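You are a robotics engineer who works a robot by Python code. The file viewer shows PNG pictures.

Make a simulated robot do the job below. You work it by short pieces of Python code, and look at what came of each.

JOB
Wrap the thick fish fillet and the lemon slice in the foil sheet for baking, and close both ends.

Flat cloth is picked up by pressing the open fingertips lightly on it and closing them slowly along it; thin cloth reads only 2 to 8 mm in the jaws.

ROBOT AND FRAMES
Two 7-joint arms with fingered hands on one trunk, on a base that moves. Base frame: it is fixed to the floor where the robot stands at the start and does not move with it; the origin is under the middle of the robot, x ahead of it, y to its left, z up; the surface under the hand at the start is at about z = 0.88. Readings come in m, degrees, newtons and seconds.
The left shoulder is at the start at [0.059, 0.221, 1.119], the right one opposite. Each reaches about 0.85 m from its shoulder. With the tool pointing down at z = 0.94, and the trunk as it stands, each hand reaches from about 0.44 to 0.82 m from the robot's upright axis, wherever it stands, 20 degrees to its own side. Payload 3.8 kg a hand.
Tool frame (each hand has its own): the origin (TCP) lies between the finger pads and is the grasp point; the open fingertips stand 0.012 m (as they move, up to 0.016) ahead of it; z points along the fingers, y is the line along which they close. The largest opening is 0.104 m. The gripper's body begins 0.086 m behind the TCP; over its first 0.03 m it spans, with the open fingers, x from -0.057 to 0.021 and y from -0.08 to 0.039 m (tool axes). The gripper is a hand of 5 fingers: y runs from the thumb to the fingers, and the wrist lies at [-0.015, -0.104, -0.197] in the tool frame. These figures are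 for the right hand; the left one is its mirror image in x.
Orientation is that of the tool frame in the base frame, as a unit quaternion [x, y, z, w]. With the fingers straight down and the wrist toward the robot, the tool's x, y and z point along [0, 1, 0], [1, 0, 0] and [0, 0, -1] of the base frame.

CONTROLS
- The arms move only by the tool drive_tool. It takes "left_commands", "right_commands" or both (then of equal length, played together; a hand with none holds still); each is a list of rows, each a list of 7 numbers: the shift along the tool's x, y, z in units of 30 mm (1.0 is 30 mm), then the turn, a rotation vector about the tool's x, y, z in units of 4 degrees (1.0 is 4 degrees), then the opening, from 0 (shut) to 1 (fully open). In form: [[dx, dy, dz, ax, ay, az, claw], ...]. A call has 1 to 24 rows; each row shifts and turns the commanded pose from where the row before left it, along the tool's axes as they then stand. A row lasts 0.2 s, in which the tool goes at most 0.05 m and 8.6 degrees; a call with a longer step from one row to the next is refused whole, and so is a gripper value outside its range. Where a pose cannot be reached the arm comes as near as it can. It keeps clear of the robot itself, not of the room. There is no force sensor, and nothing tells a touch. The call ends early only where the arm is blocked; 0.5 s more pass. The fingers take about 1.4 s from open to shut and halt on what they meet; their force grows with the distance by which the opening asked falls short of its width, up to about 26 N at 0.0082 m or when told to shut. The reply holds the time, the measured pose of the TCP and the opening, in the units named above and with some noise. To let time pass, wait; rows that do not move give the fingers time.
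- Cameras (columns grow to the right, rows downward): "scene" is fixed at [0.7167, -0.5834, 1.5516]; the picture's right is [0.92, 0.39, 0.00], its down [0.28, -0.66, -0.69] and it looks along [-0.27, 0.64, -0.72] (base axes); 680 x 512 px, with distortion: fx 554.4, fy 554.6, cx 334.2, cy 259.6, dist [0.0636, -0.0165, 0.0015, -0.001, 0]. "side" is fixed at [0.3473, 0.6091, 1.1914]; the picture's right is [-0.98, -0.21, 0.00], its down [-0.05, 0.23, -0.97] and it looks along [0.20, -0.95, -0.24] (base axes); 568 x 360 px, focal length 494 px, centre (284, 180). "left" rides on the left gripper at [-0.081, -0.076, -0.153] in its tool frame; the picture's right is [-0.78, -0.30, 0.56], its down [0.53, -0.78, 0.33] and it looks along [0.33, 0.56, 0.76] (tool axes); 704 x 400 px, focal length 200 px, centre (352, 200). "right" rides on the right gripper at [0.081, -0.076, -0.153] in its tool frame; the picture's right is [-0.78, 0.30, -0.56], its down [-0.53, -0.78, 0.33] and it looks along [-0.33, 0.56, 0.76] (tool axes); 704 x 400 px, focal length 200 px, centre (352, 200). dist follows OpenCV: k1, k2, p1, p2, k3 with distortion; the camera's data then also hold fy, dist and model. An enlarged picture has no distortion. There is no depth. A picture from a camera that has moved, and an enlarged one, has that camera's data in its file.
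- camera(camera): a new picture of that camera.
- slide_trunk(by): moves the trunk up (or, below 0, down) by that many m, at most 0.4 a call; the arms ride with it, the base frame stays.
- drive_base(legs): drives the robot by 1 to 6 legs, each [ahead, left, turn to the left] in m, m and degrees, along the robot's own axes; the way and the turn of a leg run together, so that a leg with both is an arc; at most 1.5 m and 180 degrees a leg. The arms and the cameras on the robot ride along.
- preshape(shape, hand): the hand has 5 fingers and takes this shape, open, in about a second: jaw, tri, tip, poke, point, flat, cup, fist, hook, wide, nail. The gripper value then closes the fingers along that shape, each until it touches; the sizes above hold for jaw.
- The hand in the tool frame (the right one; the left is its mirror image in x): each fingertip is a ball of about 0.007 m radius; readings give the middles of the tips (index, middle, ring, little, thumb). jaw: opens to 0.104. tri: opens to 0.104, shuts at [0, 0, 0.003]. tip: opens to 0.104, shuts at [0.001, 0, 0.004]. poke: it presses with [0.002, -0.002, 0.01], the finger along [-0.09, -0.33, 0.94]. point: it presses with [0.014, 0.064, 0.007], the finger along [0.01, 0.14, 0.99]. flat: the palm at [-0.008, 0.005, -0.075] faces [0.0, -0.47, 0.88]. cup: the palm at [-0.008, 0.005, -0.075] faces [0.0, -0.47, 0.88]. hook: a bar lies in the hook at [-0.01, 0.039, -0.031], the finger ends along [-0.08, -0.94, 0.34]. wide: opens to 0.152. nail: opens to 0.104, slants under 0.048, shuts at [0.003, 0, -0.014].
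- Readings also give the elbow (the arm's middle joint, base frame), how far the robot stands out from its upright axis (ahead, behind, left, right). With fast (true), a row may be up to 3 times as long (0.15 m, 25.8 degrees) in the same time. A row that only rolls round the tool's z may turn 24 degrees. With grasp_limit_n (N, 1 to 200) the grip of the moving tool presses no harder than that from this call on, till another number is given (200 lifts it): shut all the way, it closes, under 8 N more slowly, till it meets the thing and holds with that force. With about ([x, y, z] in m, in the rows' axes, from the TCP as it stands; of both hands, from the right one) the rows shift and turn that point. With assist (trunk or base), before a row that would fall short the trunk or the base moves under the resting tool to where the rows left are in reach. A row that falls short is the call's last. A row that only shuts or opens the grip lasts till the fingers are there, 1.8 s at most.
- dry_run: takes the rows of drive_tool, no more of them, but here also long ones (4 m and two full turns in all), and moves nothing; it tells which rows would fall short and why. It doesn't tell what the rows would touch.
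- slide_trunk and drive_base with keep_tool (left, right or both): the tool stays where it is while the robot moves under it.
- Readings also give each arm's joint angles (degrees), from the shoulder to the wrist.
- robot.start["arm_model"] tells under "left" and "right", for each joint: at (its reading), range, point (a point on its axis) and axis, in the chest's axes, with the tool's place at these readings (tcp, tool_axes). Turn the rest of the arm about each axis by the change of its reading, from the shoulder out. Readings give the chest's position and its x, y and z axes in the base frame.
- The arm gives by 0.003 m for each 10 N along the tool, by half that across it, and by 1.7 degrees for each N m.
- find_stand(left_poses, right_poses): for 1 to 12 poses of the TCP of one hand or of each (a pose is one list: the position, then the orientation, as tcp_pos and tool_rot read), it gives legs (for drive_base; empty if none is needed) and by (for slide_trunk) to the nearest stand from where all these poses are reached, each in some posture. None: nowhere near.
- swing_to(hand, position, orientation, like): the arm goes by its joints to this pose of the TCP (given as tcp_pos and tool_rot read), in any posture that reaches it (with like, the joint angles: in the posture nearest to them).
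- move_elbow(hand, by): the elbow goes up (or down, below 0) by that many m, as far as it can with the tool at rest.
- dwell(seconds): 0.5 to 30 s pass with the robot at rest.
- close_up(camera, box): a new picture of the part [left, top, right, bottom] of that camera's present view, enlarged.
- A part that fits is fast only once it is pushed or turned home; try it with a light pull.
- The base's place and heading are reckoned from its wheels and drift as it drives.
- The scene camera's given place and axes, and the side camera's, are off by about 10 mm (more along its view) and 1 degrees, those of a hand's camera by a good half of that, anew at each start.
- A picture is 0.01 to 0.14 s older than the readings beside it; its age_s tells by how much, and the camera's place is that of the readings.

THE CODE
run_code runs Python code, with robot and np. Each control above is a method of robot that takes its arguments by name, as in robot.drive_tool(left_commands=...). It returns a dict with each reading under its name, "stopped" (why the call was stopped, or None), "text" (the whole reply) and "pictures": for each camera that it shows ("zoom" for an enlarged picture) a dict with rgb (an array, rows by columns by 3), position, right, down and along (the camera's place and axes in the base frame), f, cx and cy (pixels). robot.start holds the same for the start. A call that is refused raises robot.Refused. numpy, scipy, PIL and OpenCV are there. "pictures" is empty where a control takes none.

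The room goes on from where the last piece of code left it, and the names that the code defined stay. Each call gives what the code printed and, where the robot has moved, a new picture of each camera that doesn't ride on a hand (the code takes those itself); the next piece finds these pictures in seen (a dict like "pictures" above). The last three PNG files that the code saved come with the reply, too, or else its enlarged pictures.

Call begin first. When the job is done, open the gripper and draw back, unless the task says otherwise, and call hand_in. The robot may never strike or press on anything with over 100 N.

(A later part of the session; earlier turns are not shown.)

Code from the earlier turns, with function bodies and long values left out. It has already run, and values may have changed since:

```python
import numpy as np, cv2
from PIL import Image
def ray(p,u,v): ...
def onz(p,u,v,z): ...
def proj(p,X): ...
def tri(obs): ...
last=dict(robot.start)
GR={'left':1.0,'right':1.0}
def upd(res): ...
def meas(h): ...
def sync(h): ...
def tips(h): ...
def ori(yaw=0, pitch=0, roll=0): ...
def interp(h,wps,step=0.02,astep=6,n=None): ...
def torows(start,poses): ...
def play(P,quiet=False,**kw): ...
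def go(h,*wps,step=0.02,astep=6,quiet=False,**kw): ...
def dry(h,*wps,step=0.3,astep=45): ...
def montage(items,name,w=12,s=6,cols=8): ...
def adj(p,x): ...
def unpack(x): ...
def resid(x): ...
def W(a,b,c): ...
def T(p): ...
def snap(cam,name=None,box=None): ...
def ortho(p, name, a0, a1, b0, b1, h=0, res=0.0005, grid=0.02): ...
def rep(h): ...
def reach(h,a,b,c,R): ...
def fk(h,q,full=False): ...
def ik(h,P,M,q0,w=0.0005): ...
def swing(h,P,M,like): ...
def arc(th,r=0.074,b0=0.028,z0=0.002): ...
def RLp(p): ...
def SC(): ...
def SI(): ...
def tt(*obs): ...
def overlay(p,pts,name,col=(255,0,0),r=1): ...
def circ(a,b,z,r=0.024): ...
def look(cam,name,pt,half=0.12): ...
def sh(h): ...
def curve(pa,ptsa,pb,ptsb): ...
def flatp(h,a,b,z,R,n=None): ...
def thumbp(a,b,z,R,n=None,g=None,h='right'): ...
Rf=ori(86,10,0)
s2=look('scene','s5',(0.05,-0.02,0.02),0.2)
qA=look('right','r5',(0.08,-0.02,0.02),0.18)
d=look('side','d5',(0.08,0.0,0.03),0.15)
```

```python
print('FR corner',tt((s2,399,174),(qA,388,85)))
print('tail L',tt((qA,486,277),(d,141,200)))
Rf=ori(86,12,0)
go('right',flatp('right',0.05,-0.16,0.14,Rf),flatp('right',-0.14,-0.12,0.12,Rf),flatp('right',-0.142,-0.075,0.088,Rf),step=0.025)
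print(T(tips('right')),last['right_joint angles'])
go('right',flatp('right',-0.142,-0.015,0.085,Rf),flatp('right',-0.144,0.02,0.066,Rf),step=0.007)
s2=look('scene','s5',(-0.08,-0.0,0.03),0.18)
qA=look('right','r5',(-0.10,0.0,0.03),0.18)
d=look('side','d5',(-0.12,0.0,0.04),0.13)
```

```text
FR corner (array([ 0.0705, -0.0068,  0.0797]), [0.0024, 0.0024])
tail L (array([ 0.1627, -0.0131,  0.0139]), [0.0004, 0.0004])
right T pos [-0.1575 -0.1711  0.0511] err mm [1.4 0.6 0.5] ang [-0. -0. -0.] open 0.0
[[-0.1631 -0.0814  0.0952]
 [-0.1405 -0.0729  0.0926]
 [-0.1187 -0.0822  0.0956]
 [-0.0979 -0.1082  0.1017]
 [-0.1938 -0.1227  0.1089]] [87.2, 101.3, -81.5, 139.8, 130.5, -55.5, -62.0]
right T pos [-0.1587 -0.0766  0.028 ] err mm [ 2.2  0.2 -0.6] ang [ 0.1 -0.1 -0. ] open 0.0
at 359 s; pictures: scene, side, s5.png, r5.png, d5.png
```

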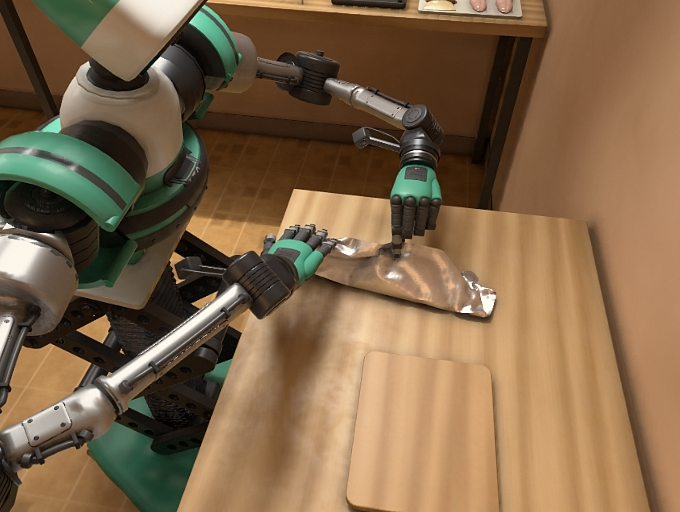

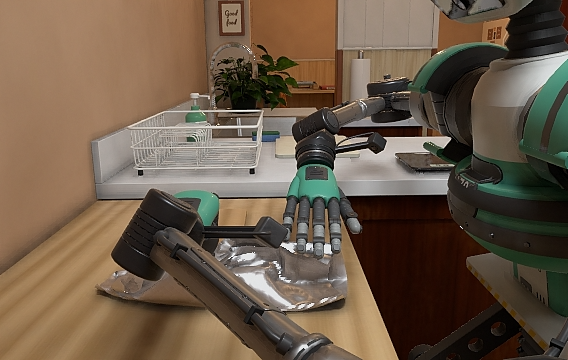

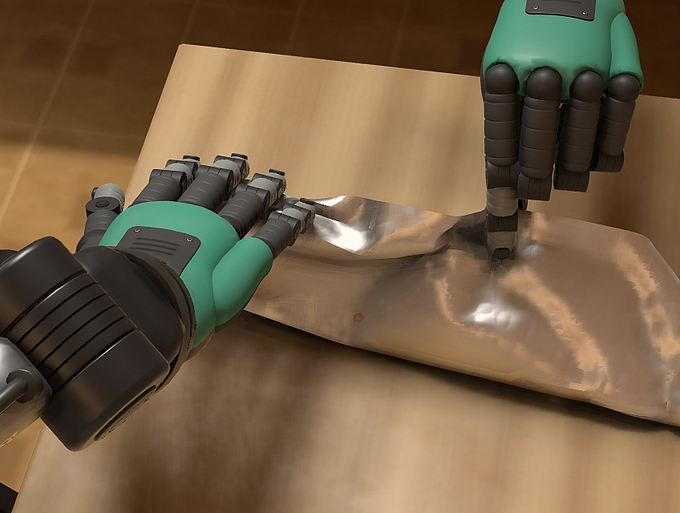

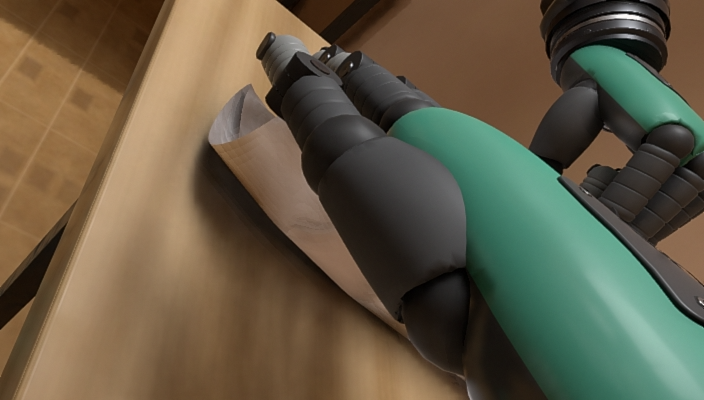

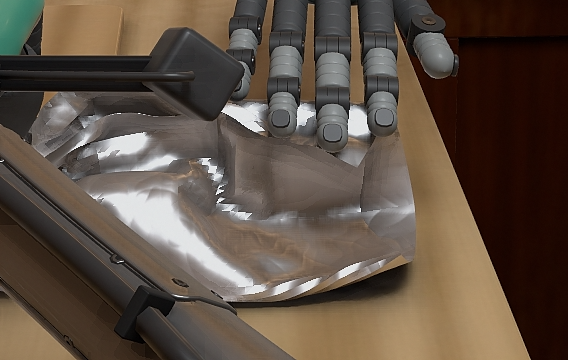

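```python
Rf=ori(86,17,0)
go('right',flatp('right',-0.145,0.036,0.045,Rf),flatp('right',-0.145,0.04,0.028,Rf),flatp('right',-0.145,0.04,0.0105,ori(86,19,0)),(None,None,None,2),step=0.005)
print(T(tips('right')))
d=look('side','d4',(-0.10,0.0,0.03),0.14)
Rf=ori(86,10,0)
go('right',flatp('right',-0.145,0.038,0.028,Rf,3),flatp('right',-0.143,-0.012,0.030,Rf,5),flatp('right',-0.143,-0.012,0.010,Rf,5),(None,None,None,2))
print(T(tips('right')))
go('right',flatp('right',-0.143,-0.016,0.05,Rf,4),flatp('right',-0.04,-0.14,0.14,ori(80,0,0)),step=0.025)
s2=look('scene','s5',(-0.0,-0.0,0.02),0.22)
qA=look('right','r5',(-0.04,0.0,0.03),0.24)
```

```text
right T pos [-0.1595 -0.054  -0.0379] err mm [ 2.  -2.5  0.6] ang [-0.2  0.1  0.1] open 0.0
[[-0.1655  0.0298  0.0166]
 [-0.1429  0.0386  0.0151]
 [-0.1211  0.0291  0.0172]
 [-0.1003  0.0025  0.0202]
 [-0.1962 -0.0128  0.0251]]
right T pos [-0.1599 -0.112  -0.0223] err mm [ 0.1 -2.   1.7] ang [-0.1  0.   0.2] open 0.0
[[-0.1656 -0.0208  0.0186]
 [-0.1431 -0.0123  0.0156]
 [-0.1213 -0.0213  0.0189]
 [-0.1003 -0.047   0.0258]
 [-0.1962 -0.0616  0.0339]]
right T pos [-0.0652 -0.2414  0.1244] err mm [ 2.6 -1.4  0.7] ang [0.4 0.2 0.3] open 0.0
at 370 s; pictures: scene, side, d4.png, s5.png, r5.png
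```

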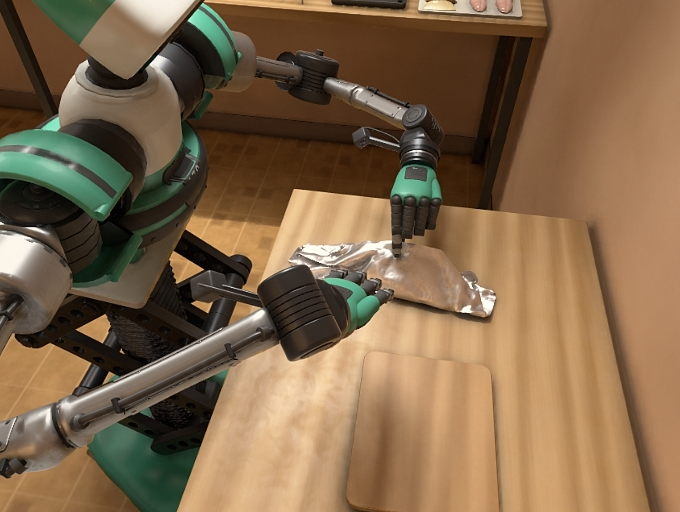

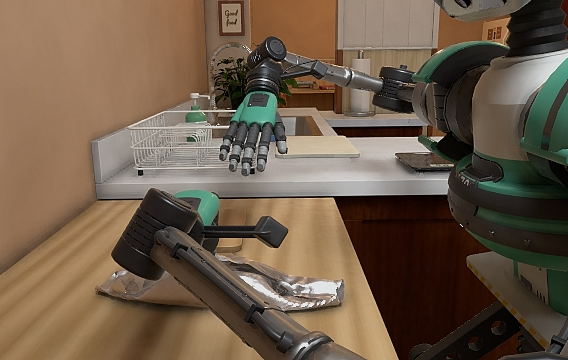

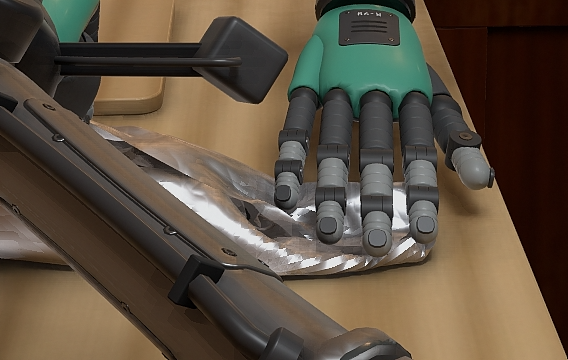

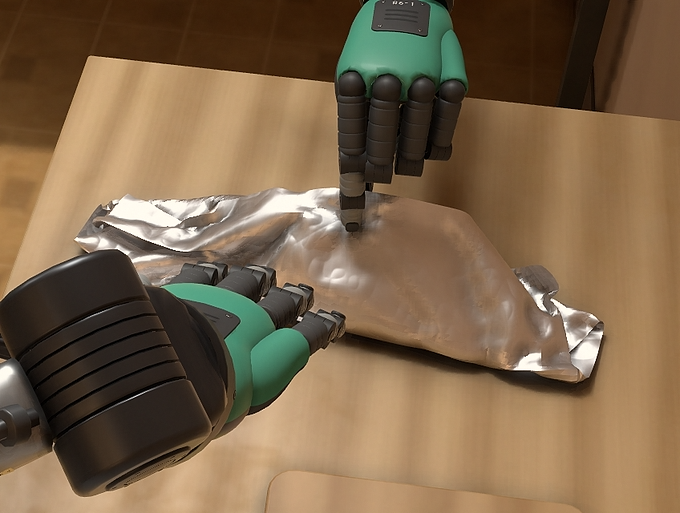

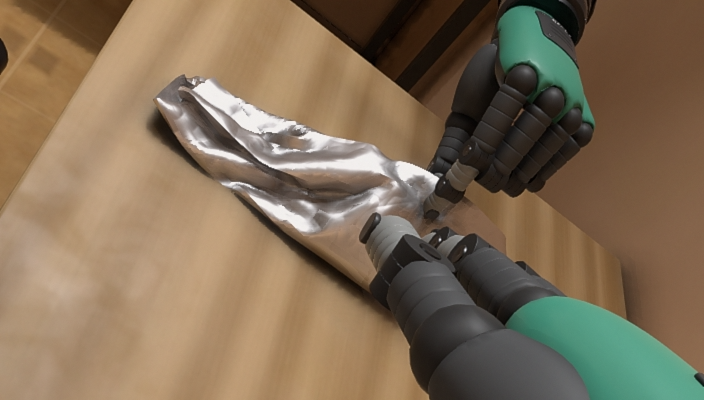

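```python
go('left',(W(0.002,0.0,0.069),None,0.18,3),(None,None,None,1),(W(0.002,0.05,0.072),None,None,7),(W(0.02,0.14,0.11),ori(-90,25,0)),step=0.015)
pL=look('left','l4',(0.0,0.0,0.03),0.22)
go('left',(W(0.08,0.10,0.17),ori(-90,0,0)),step=0.025)
go('right',flatp('right',-0.02,-0.24,0.14,ori(80,10,0)),step=0.03)
pB=look('left','l5',(0.0,0.0,0.03),0.24)
s2=look('scene','s5',(-0.0,-0.0,0.02),0.22)
```

```text
left T pos [0.0218 0.1407 0.1065] err mm [ 1.8  0.7 -3.5] ang [0.2 0.3 0.2] open 0.0196
left T pos [0.0812 0.1017 0.1669] err mm [ 1.2  1.7 -3.1] ang [ 0.   0.1 -0.1] open 0.0196
right T pos [-0.0479 -0.3375  0.1055] err mm [-0.8 -1.8 -0.5] ang [-0.  -0.1 -0. ] open 0.0
at 378 s; pictures: scene, side, l4.png, l5.png, s5.png
```

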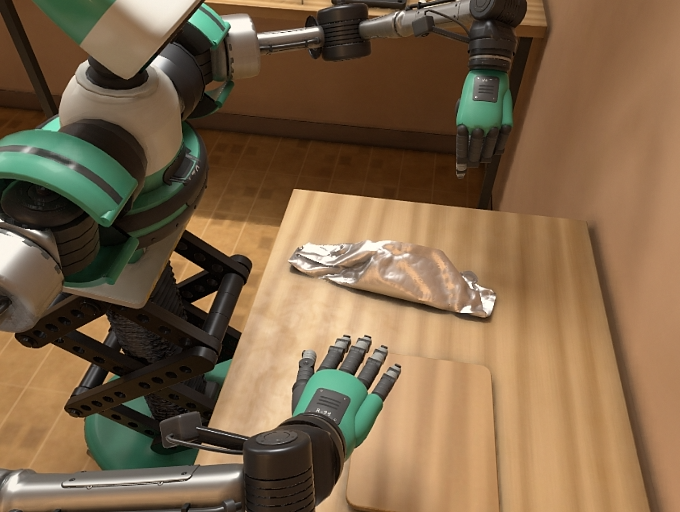

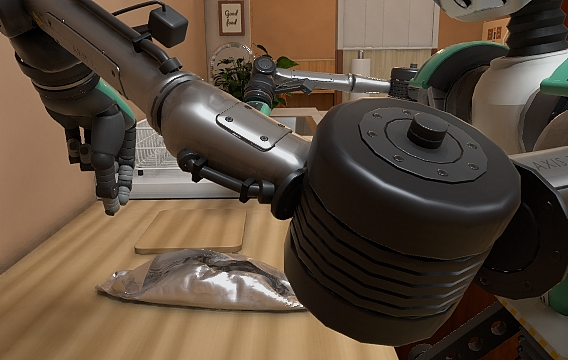

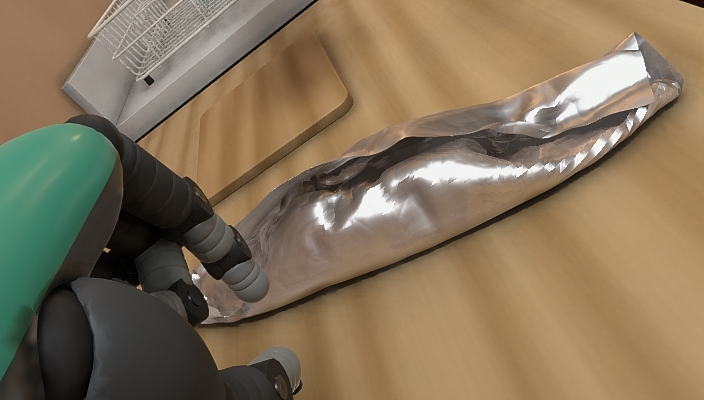

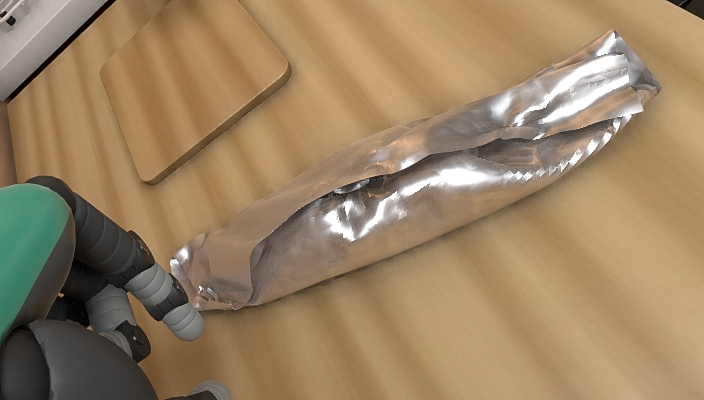

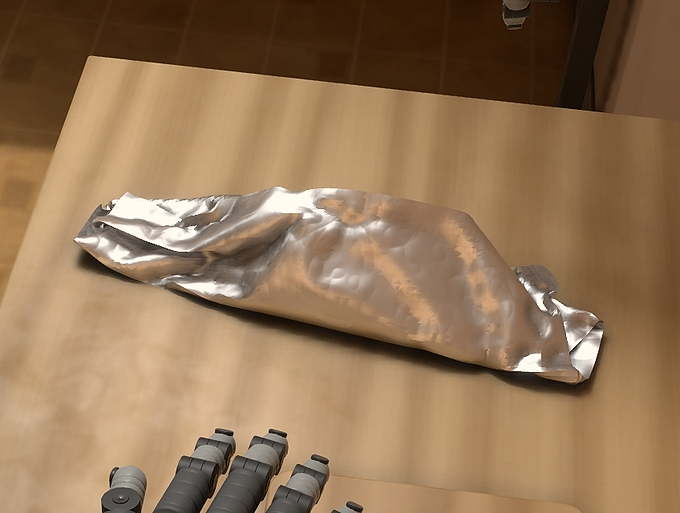

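```python
go('left',(W(0.10,0.26,0.30),ori(-60,0,0)),step=0.03)
upd(robot.move_elbow(hand='left',by=0.15));print(last['left_elbow'],last['left_joint angles'])
d=look('side','d5',(0.0,0.0,0.03),0.2)
curve(pB,[(642,112),(580,128),(530,140),(470,148),(430,155),(390,172),(345,185),(300,207),(255,245)],pL,[(653,100),(600,120),(540,140),(490,130),(440,137),(405,137),(370,155),(320,165),(280,187),(240,222)])
print('FR',tt((pB,255,245),(s2,470,213)))
print('near R',tt((pB,612,30),(s2,74,240),(pL,635,32)))
print('near top corner',tt((pB,642,112),(s2,127,193),(pL,653,100)))
print('far R',tt((pB,171,262),(s2,587,378)))
a=ortho(pB,None,-0.2,0.2,-0.1,0.08,h=0.012,res=0.0006);b=ortho(s2,None,-0.2,0.2,-0.1,0.08,h=0.012,res=0.0006)
Image.fromarray(np.hstack([a,b])).save('o.png')
```

```text
left T pos [0.1003 0.2608 0.2978] err mm [ 0.3  0.8 -2.2] ang [0.  0.5 0.2] open 0.0196
[0.2283, 0.3694, 1.3066] [157.6, 38.6, -142.4, 68.9, 158.7, -73.5, -49.8]
(642, 112) [-0.1477  0.0441  0.0204] [0.0001, 0.0001]
(580, 128) [-0.1246  0.0324  0.0171] [0.0001, 0.0001]
(530, 140) [-0.1014  0.0245  0.0208] [0.0, 0.0]
(470, 148) [-0.0679  0.0233  0.0497] [0.0001, 0.0001]
(430, 155) [-0.0473  0.0208  0.063 ] [0.0, 0.0]
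(390, 172) [-0.0253  0.0166  0.0638] [0.0001, 0.0001]
(345, 185) [-0.0003  0.0132  0.0733] [0.0001, 0.0001]
(300, 207) [0.0286 0.0081 0.0723] [0.0002, 0.0002]
(255, 245) [0.0633 0.009  0.0675] [0.0033, 0.0033]
FR (array([0.0709, 0.0085, 0.0642]), [0.0038, 0.0038])
near R (array([-0.1753, -0.0113,  0.018 ]), [0.0009, 0.0008, 0.0017])
near top corner (array([-0.1508,  0.041 ,  0.0154]), [0.0011, 0.0011, 0.0018])
far R (array([ 0.1567, -0.061 ,  0.0059]), [0.0008, 0.0008])
at 382 s; pictures: scene, side, d5.png, o.png
```

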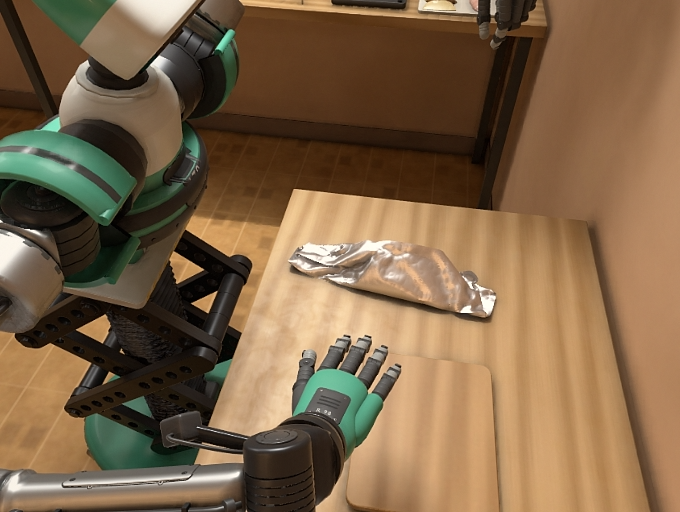

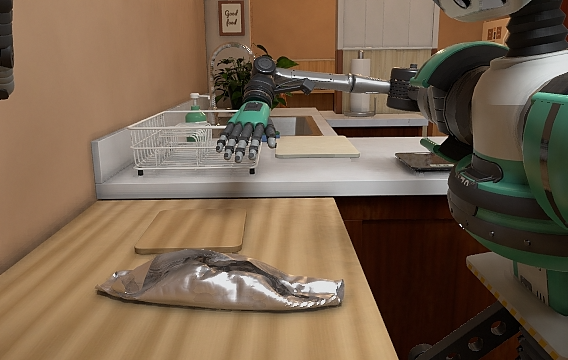

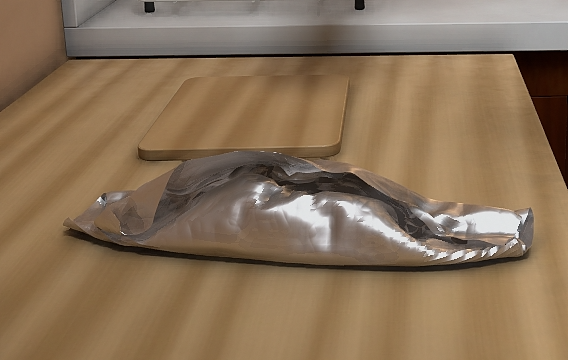

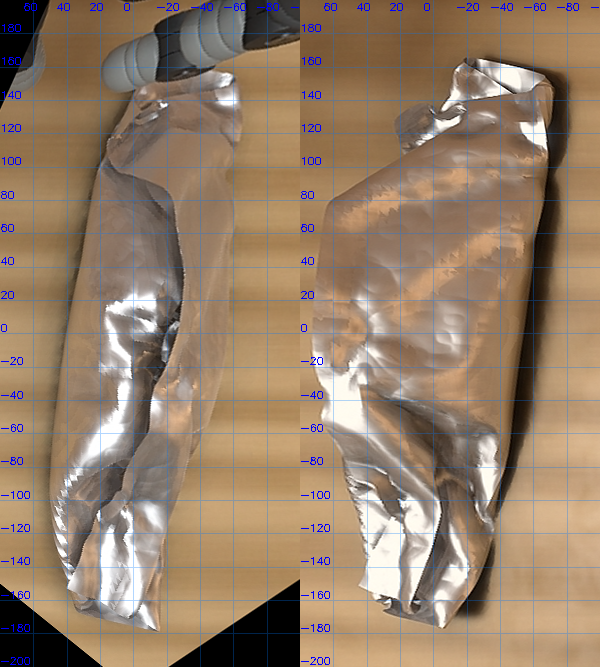

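```python
Rf=ori(82,18,0)
go('right',flatp('right',0.02,-0.06,0.12,Rf),flatp('right',0.025,0.02,0.09,Rf),step=0.025)
go('right',flatp('right',0.027,0.035,0.06,Rf),flatp('right',0.028,0.042,0.047,ori(82,14,0)),(None,None,None,1),step=0.005)
print(T(tips('right')),last['right_fingertips'])
d=look('side','d4',(0.03,0.0,0.03),0.14)
go('right',flatp('right',0.028,0.042,0.08,Rf),step=0.008)
go('right',flatp('right',0.02,-0.05,0.12,Rf),step=0.02)
d=look('side','d5',(0.0,0.0,0.03),0.2)
```

```text
right T pos [ 0.004  -0.0731  0.0442] err mm [ 2.  -2.3  1.6] ang [-0.2  0.3  0. ] open 0.0
right T pos [ 0.0053 -0.0532  0.0073] err mm [ 0.7 -1.3  1.1] ang [ 0.  -0.1  0.1] open 0.0
[[ 0.0056  0.035   0.0546]
 [ 0.0287  0.042   0.0523]
 [ 0.0498  0.0312  0.0551]
 [ 0.0688  0.0037  0.0603]
 [-0.028  -0.0045  0.0667]] [[0.0118, 0.0963, -0.0247], [-0.0101, 0.1056, -0.02], [-0.0325, 0.0987, -0.0246], [-0.0551, 0.076, -0.0356], [0.0396, 0.0568, -0.0471]]
right T pos [ 0.0067 -0.0503  0.0341] err mm [ 1.7 -1.4  1.5] ang [0.2 0.2 0.1] open 0.0
right T pos [-0.0012 -0.1414  0.074 ] err mm [ 1.8 -0.5  1.4] ang [0.2 0.1 0.1] open 0.0
at 391 s; pictures: scene, side, d4.png, d5.png
```

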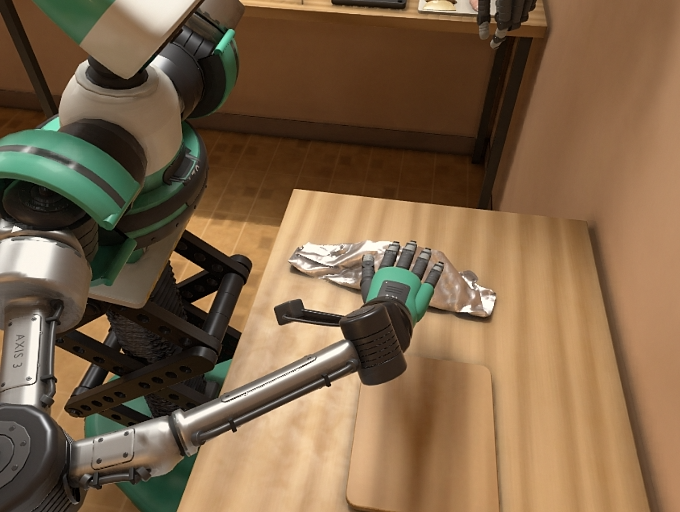

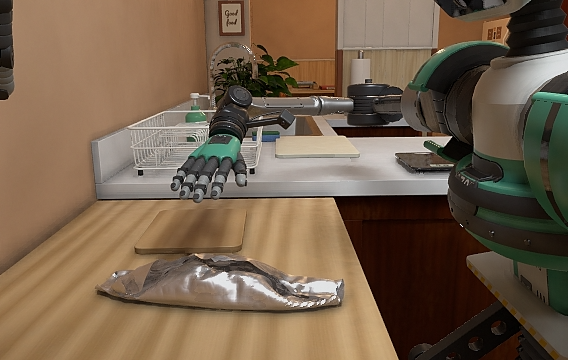

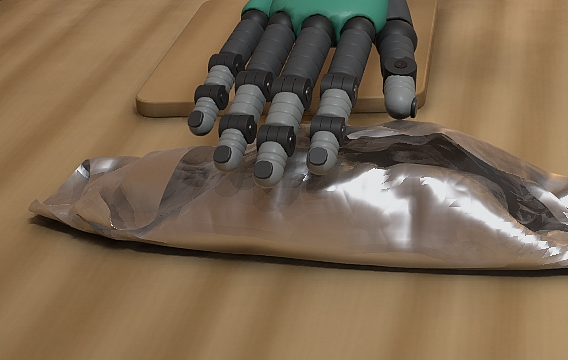

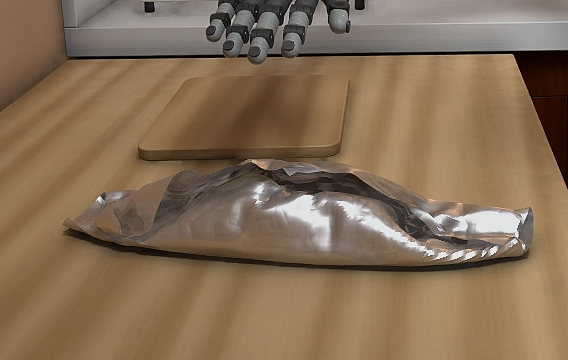

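```python
go('right',(W(0.05,-0.18,0.15),ori(50,0,0)),step=0.025)
upd(robot.preshape(shape='jaw',hand='right'));GR['right']=1.0
go('right',(W(0.13,-0.10,0.13),ori(-5,0,0),0.6),step=0.025)
print(last['right_joint angles'],last['right_elbow'])
qA=look('right','r5',(0.12,-0.025,0.015),0.12)
d=look('side','d5',(0.12,-0.02,0.02),0.075)
s2=look('scene','s5',(0.12,-0.02,0.02),0.1)
```

```text
right T pos [ 0.0522 -0.1818  0.1525] err mm [ 2.2 -1.8  2.5] ang [-0.   0.3 -0.2] open 0.0
right T pos [ 0.1317 -0.1009  0.1323] err mm [ 1.7 -0.9  2.3] ang [ 0.  -0.   0.1] open 0.064
[110.0, 40.9, -88.1, 99.7, 65.5, -81.0, 65.5] [0.4976, -0.3672, 1.1651]
at 396 s; pictures: scene, side, r5.png, d5.png, s5.png
```

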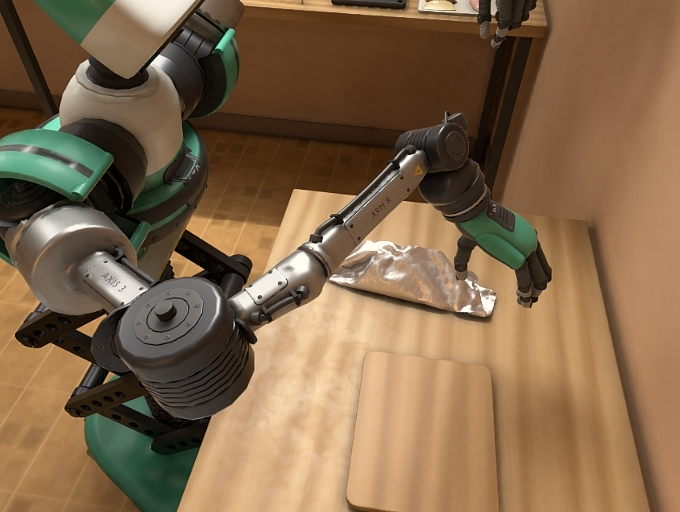

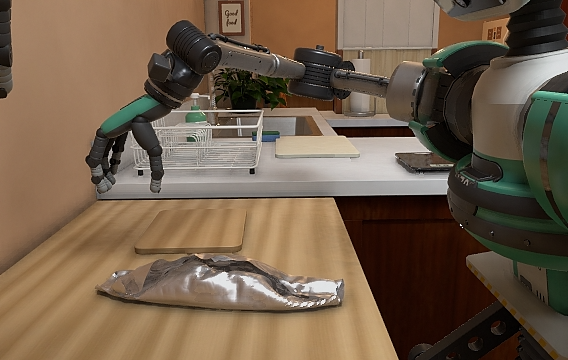

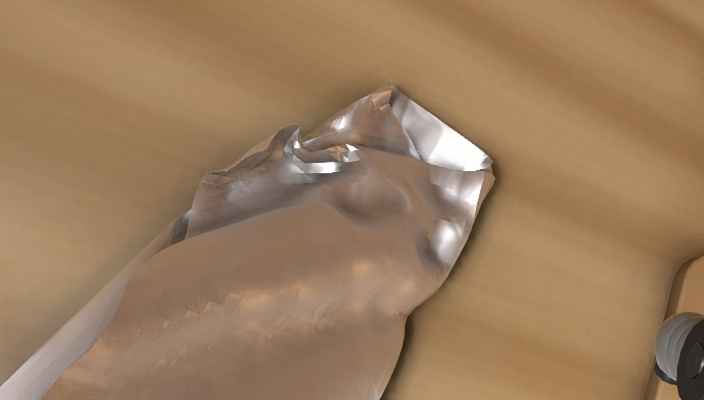

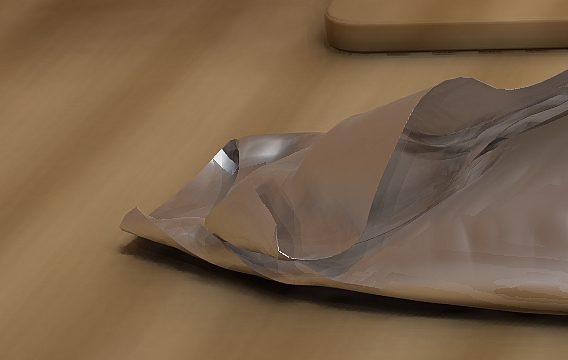

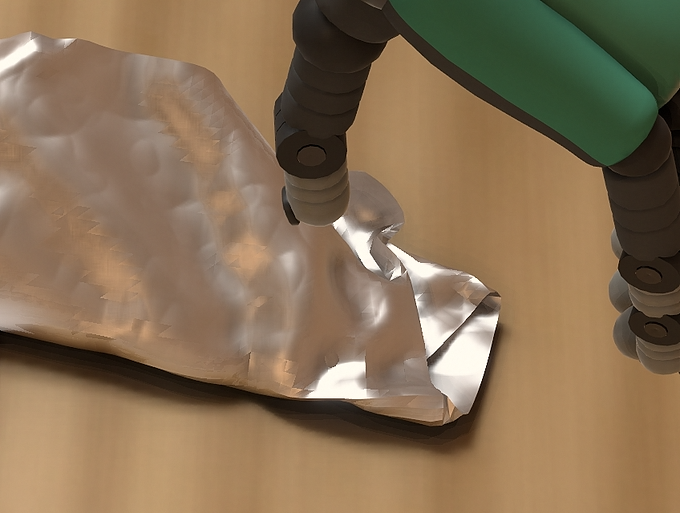

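```python
print('tipL',tt((qA,392,87),(s2,499,296),(d,122,228)))
print('tipR',tt((qA,492,165),(s2,468,412)))
print('tab',tt((qA,298,126),(s2,402,222),(d,280,255)))
print('hood',tt((qA,140,268),(s2,212,72),(d,425,92)))
for uv in [(410,315),(440,285),(470,225),(385,395)]: print('right edge',T(onz(qA,*uv,.879+.009)))
for uv in [(260,145),(200,190),(170,230),(80,315)]: print('left edge',T(onz(qA,*uv,.879+.009)))
def midp(h,a,b,z,R,n=None,g=None,i=1):
    t=np.array(last[h+'_fingertips'][i])
    w=(W(a,b,z)-R.apply(t),R,g)
    return w if n is None else w+(n,)
Rj=ori(-9,-8,4)
go('right',(None,None,0.5,2),(None,None,None,1),quiet=True)
go('right',(W(0.08,-0.02,0.11),Rj),step=0.02)
print(T(tips('right')))
```

```text
tipL (array([ 0.1648, -0.0177,  0.0089]), [0.0007, 0.0014, 0.0007])
tipR (array([ 0.1541, -0.0635,  0.0091]), [0.0021, 0.0021])
tab (array([0.1303, 0.0011, 0.0124]), [0.0064, 0.0076, 0.0139])
hood (array([0.0755, 0.0122, 0.0585]), [0.0036, 0.0009, 0.0029])
right edge [ 0.0928 -0.0585  0.009 ]
right edge [ 0.105  -0.0638  0.009 ]
right edge [ 0.1279 -0.0651  0.009 ]
right edge [ 0.0681 -0.0618  0.009 ]
left edge [0.1272 0.0095 0.009 ]
left edge [0.1078 0.0171 0.009 ]
left edge [0.0943 0.0179 0.009 ]
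left edge [0.0666 0.0249 0.009 ]
right T pos [ 0.0817 -0.0203  0.1114] err mm [ 1.7 -0.3  1.4] ang [ 0.  -0.  -0.1] open 0.0518
[[ 0.1143 -0.0187  0.1034]
 [ 0.112  -0.0358  0.1021]
 [ 0.1102 -0.0528  0.1041]
 [ 0.1108 -0.0676  0.1157]
 [ 0.0482 -0.0137  0.1126]]
at 399 s; pictures: scene, side
```

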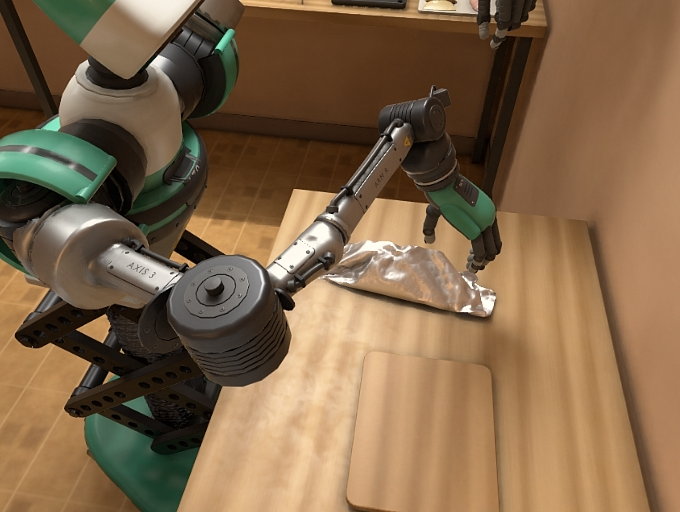

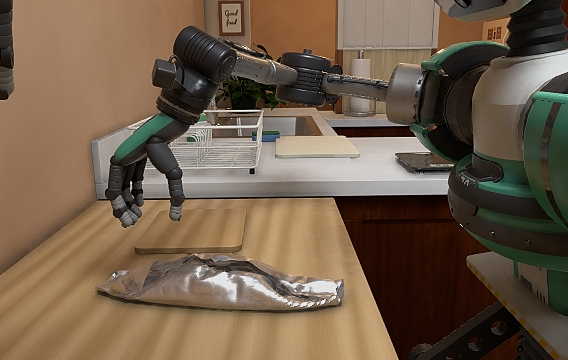

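```python
Rj=ori(-9,-12,4)
go('right',(None,Rj,0.10,3),(None,None,None,1),quiet=True)
go('right',midp('right',0.104,-0.004,0.07,Rj),step=0.02)
go('right',midp('right',0.104,-0.004,0.0115,Rj),(None,None,None,1),step=0.005)
print(T(tips('right')))
d=look('side','d4',(0.11,-0.02,0.02),0.085)
go('right',midp('right',0.104,-0.004,0.045,Rj),midp('right',0.100,-0.038,0.045,Rj),step=0.01,quiet=True)
go('right',midp('right',0.100,-0.038,0.0115,Rj),(None,None,None,1),step=0.005)
print(T(tips('right')))
d=look('side','d5',(0.11,-0.02,0.02),0.085)
s2=look('scene','s5',(0.12,-0.02,0.02),0.1)
```

```text
right T pos [0.0929 0.0075 0.0786] err mm [ 0.7 -0.9  1.1] ang [-0.1 -0.2 -0.1] open 0.012
right T pos [0.0956 0.0069 0.0204] err mm [ 0.5 -2.1  1.5] ang [-0.  -0.1 -0.1] open 0.0116
[[ 0.107   0.0116  0.0145]
 [ 0.1045 -0.0062  0.013 ]
 [ 0.1029 -0.0213  0.0152]
 [ 0.1053 -0.0389  0.0263]
 [ 0.0828  0.0092  0.0204]]
right T pos [ 0.0919 -0.0262  0.0209] err mm [ 1.3 -0.4  3.2] ang [-0.  -0.1 -0.1] open 0.0115
[[ 0.1033 -0.0215  0.015 ]
 [ 0.1006 -0.0388  0.0144]
 [ 0.0991 -0.0544  0.0157]
 [ 0.1016 -0.072   0.0268]
 [ 0.079  -0.0239  0.0209]]
at 409 s; pictures: scene, side, d4.png, d5.png, s5.png
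```

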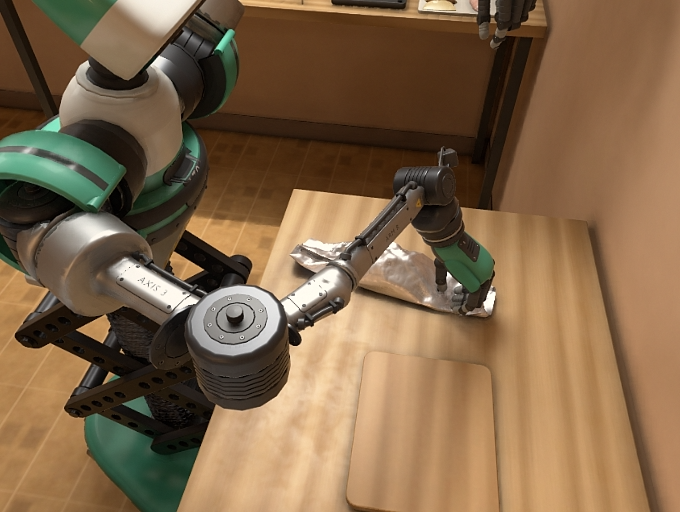

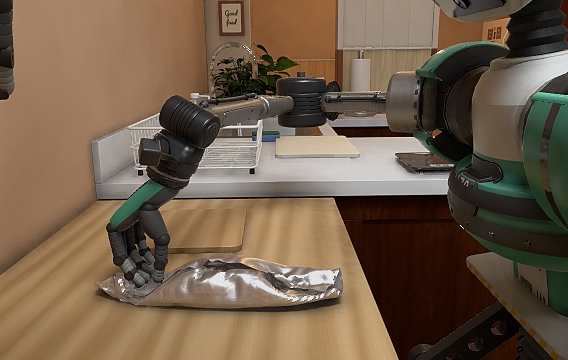

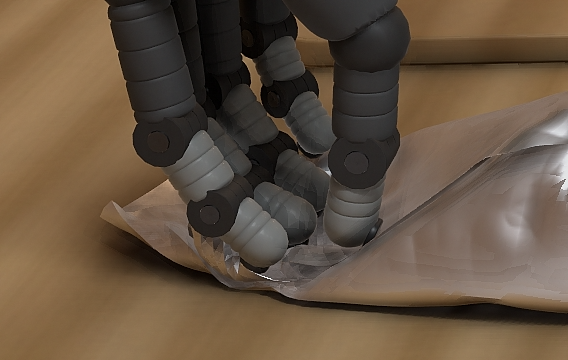

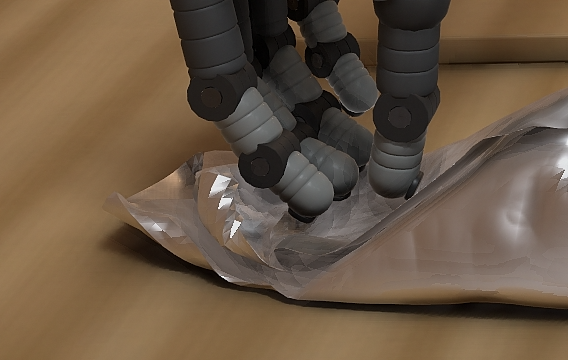

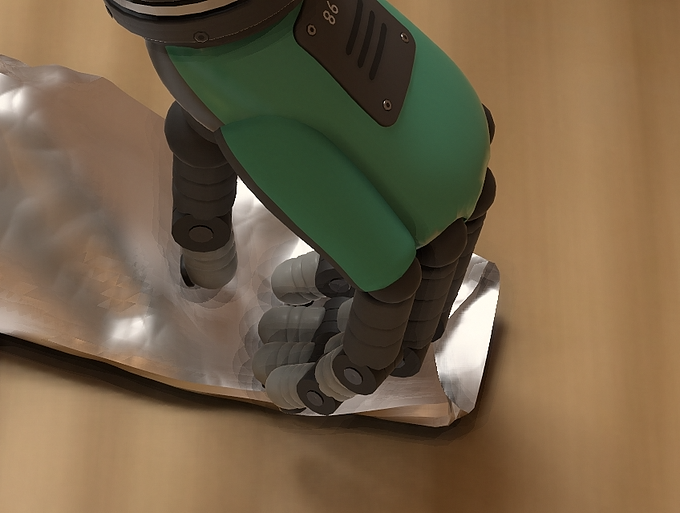

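```python
go('right',midp('right',0.100,-0.038,0.06,Rj),step=0.01,quiet=True)
Rj=ori(-10,-2.5,4)
go('right',(W(0.135,-0.026,0.075),Rj,0.68,4),(None,None,None,2),quiet=True)
go('right',thumbp(0.098,-0.018,0.04,Rj),step=0.01,quiet=True)
go('right',thumbp(0.098,-0.018,0.0115,Rj),(None,None,None,1),step=0.005)
print(T(tips('right')))
d=look('side','d5',(0.13,-0.02,0.02),0.085)
s2=look('scene','s5',(0.13,-0.02,0.02),0.1)
```

```text
right T pos [ 0.1419 -0.0268  0.0157] err mm [ 0.4 -1.4  3.5] ang [-0.1 -0.3  0.2] open 0.07
[[ 0.1849 -0.0277  0.0113]
 [ 0.1815 -0.0446  0.0095]
 [ 0.1798 -0.062   0.0118]
 [ 0.1795 -0.0781  0.0247]
 [ 0.0984 -0.0196  0.0147]]
at 416 s; pictures: scene, side, d5.png, s5.png
```

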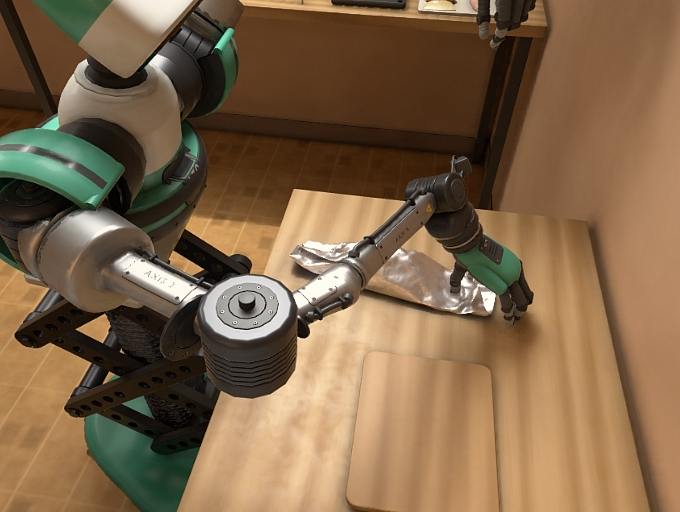

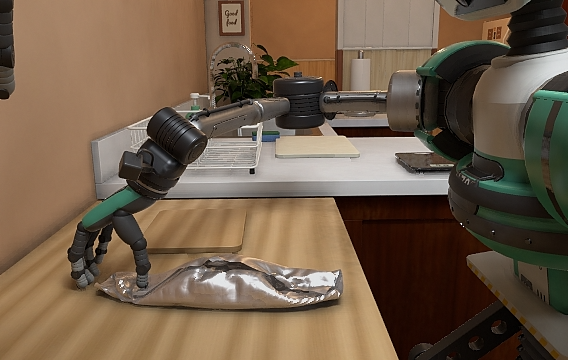

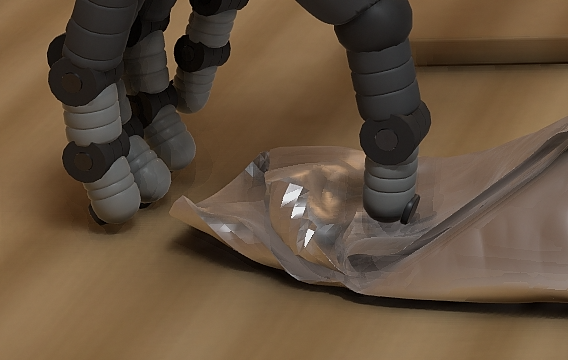

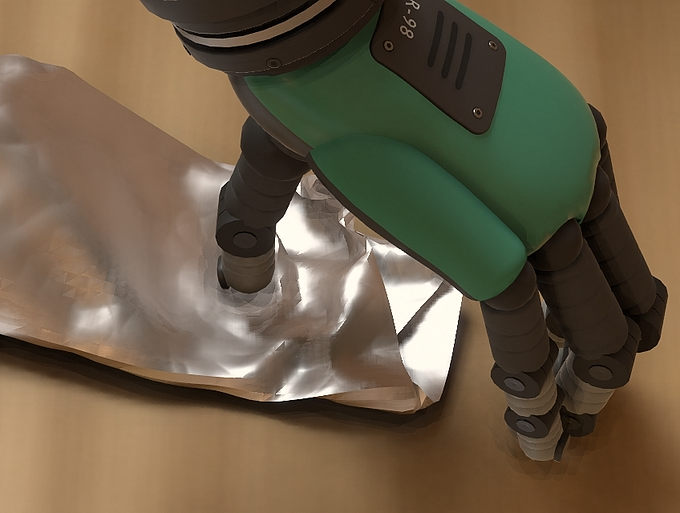

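```python
def pinp(h,a,b,z,R,g,n,which='thumb'):
    y=0.0072+0.052*g
    t=np.array([0,-y,0.003]) if which=='thumb' else np.array([-0.011 if h=='right' else 0.011,y,0.004])
    return (W(a,b,z)-R.apply(t),R,g,n)
go('right',pinp('right',0.098,-0.016,0.0122,ori(-10,-3,4),0.42,8),(None,None,None,1),grasp_limit_n=15)
print(T(tips('right')))
d=look('side','d5',(0.13,-0.02,0.02),0.085)
s2=look('scene','s5',(0.13,-0.02,0.02),0.1)
```

```text
right T pos [ 0.1273 -0.023   0.0153] err mm [ 0.6 -1.7  1.6] ang [-0.3 -0.3  0.3] open 0.0298
[[ 0.1494 -0.0203  0.0107]
 [ 0.1497 -0.0379  0.0097]
 [ 0.1414 -0.0521  0.0128]
 [ 0.1413 -0.0703  0.0236]
 [ 0.1082 -0.0186  0.0135]]
at 418 s; pictures: scene, side, d5.png, s5.png
```

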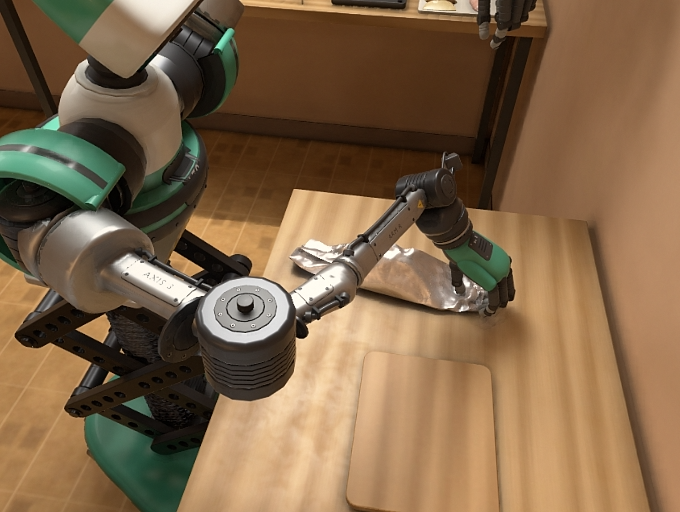

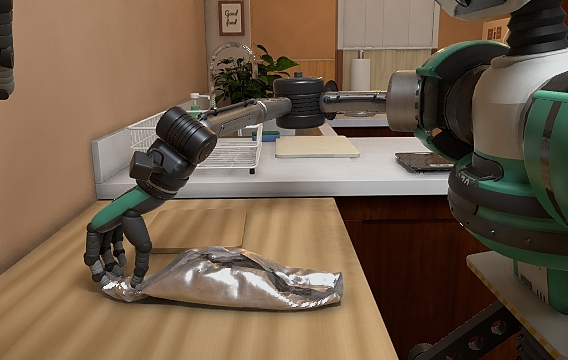

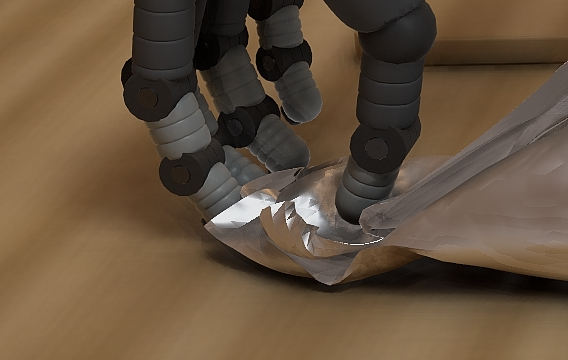

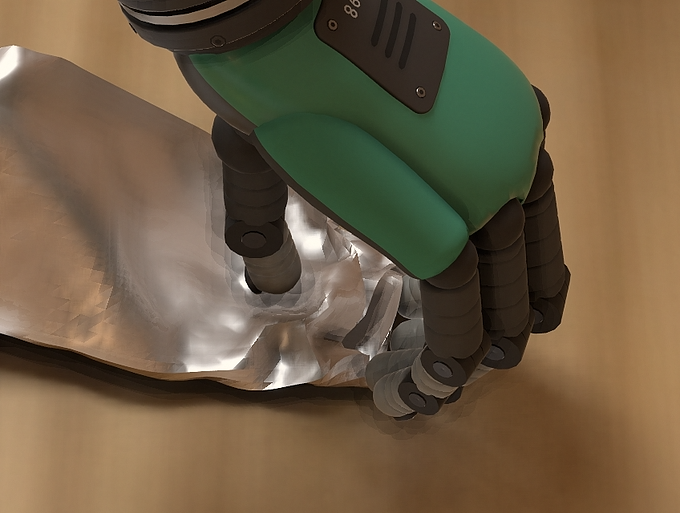

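```python
qA=look('right','r5',(0.13,-0.025,0.015),0.07)
print(last['left_joint angles'])
go('left',(W(0.17,0.20,0.20),ori(-70,5,0)),(W(0.21,0.13,0.10),ori(-70,15,0)),step=0.025)
print(last['left_joint angles'])
pB=look('left','l5',(0.13,-0.025,0.015),0.08)
```

```text
[157.7, 38.3, -143.3, 68.9, 159.5, -73.2, -50.2]
left T pos [0.2137 0.1318 0.0971] err mm [ 3.7  1.8 -2.9] ang [ 0.2  0.3 -0.3] open 0.0196
[104.7, 32.0, -95.4, 53.2, 138.9, -59.6, -62.1]
at 422 s; pictures: scene, side, r5.png, l5.png
```

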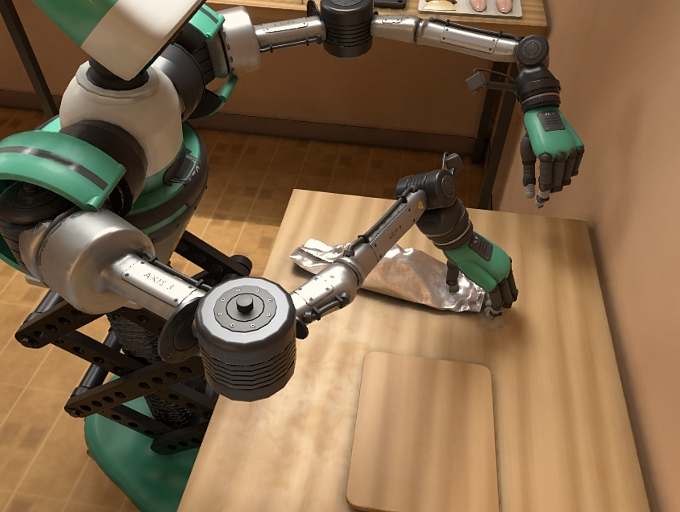

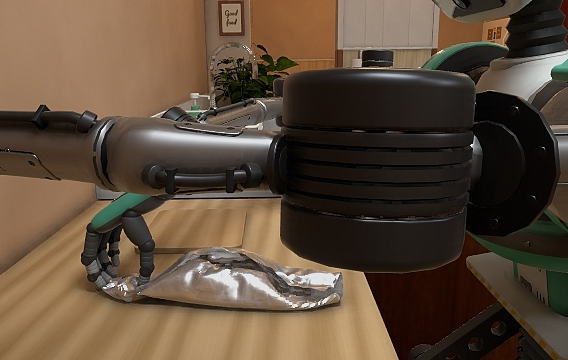

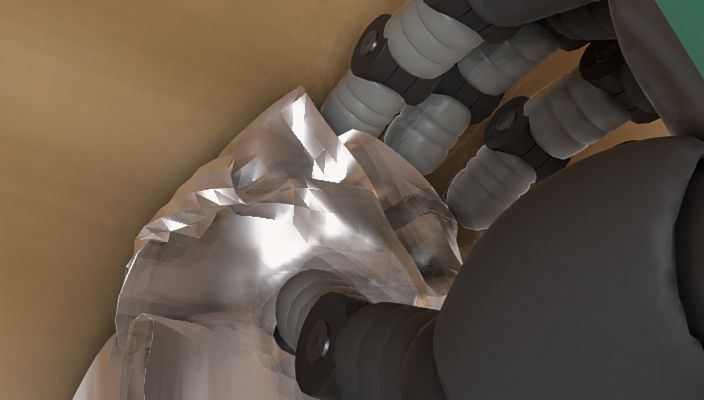

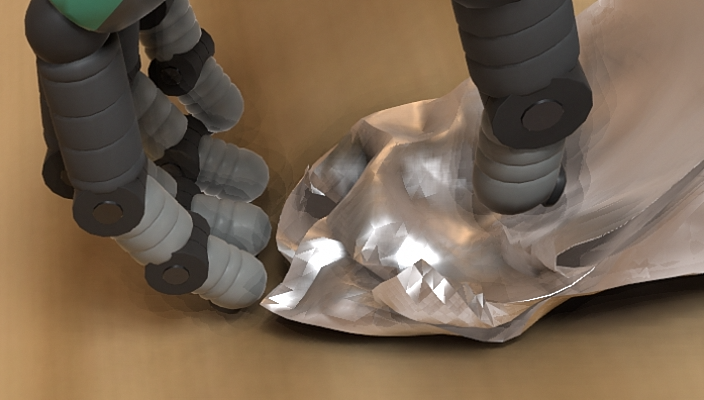

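```python
print(T(tips('right')),last['right_opening'])
go('right',pinp('right',0.100,-0.016,0.0125,ori(-10,-3,4),0.28,4),(None,None,None,1),quiet=True)
print(T(tips('right'))[[0,1,2,4]])
wps=[pinp('right',0.100,-0.016,0.013,ori(-10,pp,4),g,1) for pp,g in zip(np.linspace(1,30,9),np.linspace(0.27,0.22,9))]
go('right',*wps)
print(T(tips('right'))[[0,1,2,4]])
pB=look('left','l5',(0.12,-0.025,0.02),0.09)
s2=look('scene','s5',(0.11,-0.02,0.02),0.12)
```

```text
[[ 0.1573 -0.0211  0.0106]
 [ 0.1542 -0.0382  0.0089]
 [ 0.1522 -0.0549  0.0118]
 [ 0.1513 -0.0705  0.0222]
 [ 0.0988 -0.0173  0.0138]] 0.0442
[[ 0.1368 -0.0163  0.0139]
 [ 0.1401 -0.035   0.0113]
 [ 0.1345 -0.0503  0.0137]
 [ 0.1152 -0.0178  0.0156]]
right T pos [ 0.1171 -0.0196  0.0279] err mm [ 2.7 -0.9  3. ] ang [ 0.2 -0.2  0.2] open 0.0234
[[ 0.1354 -0.0166  0.0343]
 [ 0.1342 -0.0329  0.0326]
 [ 0.1287 -0.0502  0.0354]
 [ 0.1027 -0.0168  0.0152]]
at 428 s; pictures: scene, side, l5.png, s5.png
```

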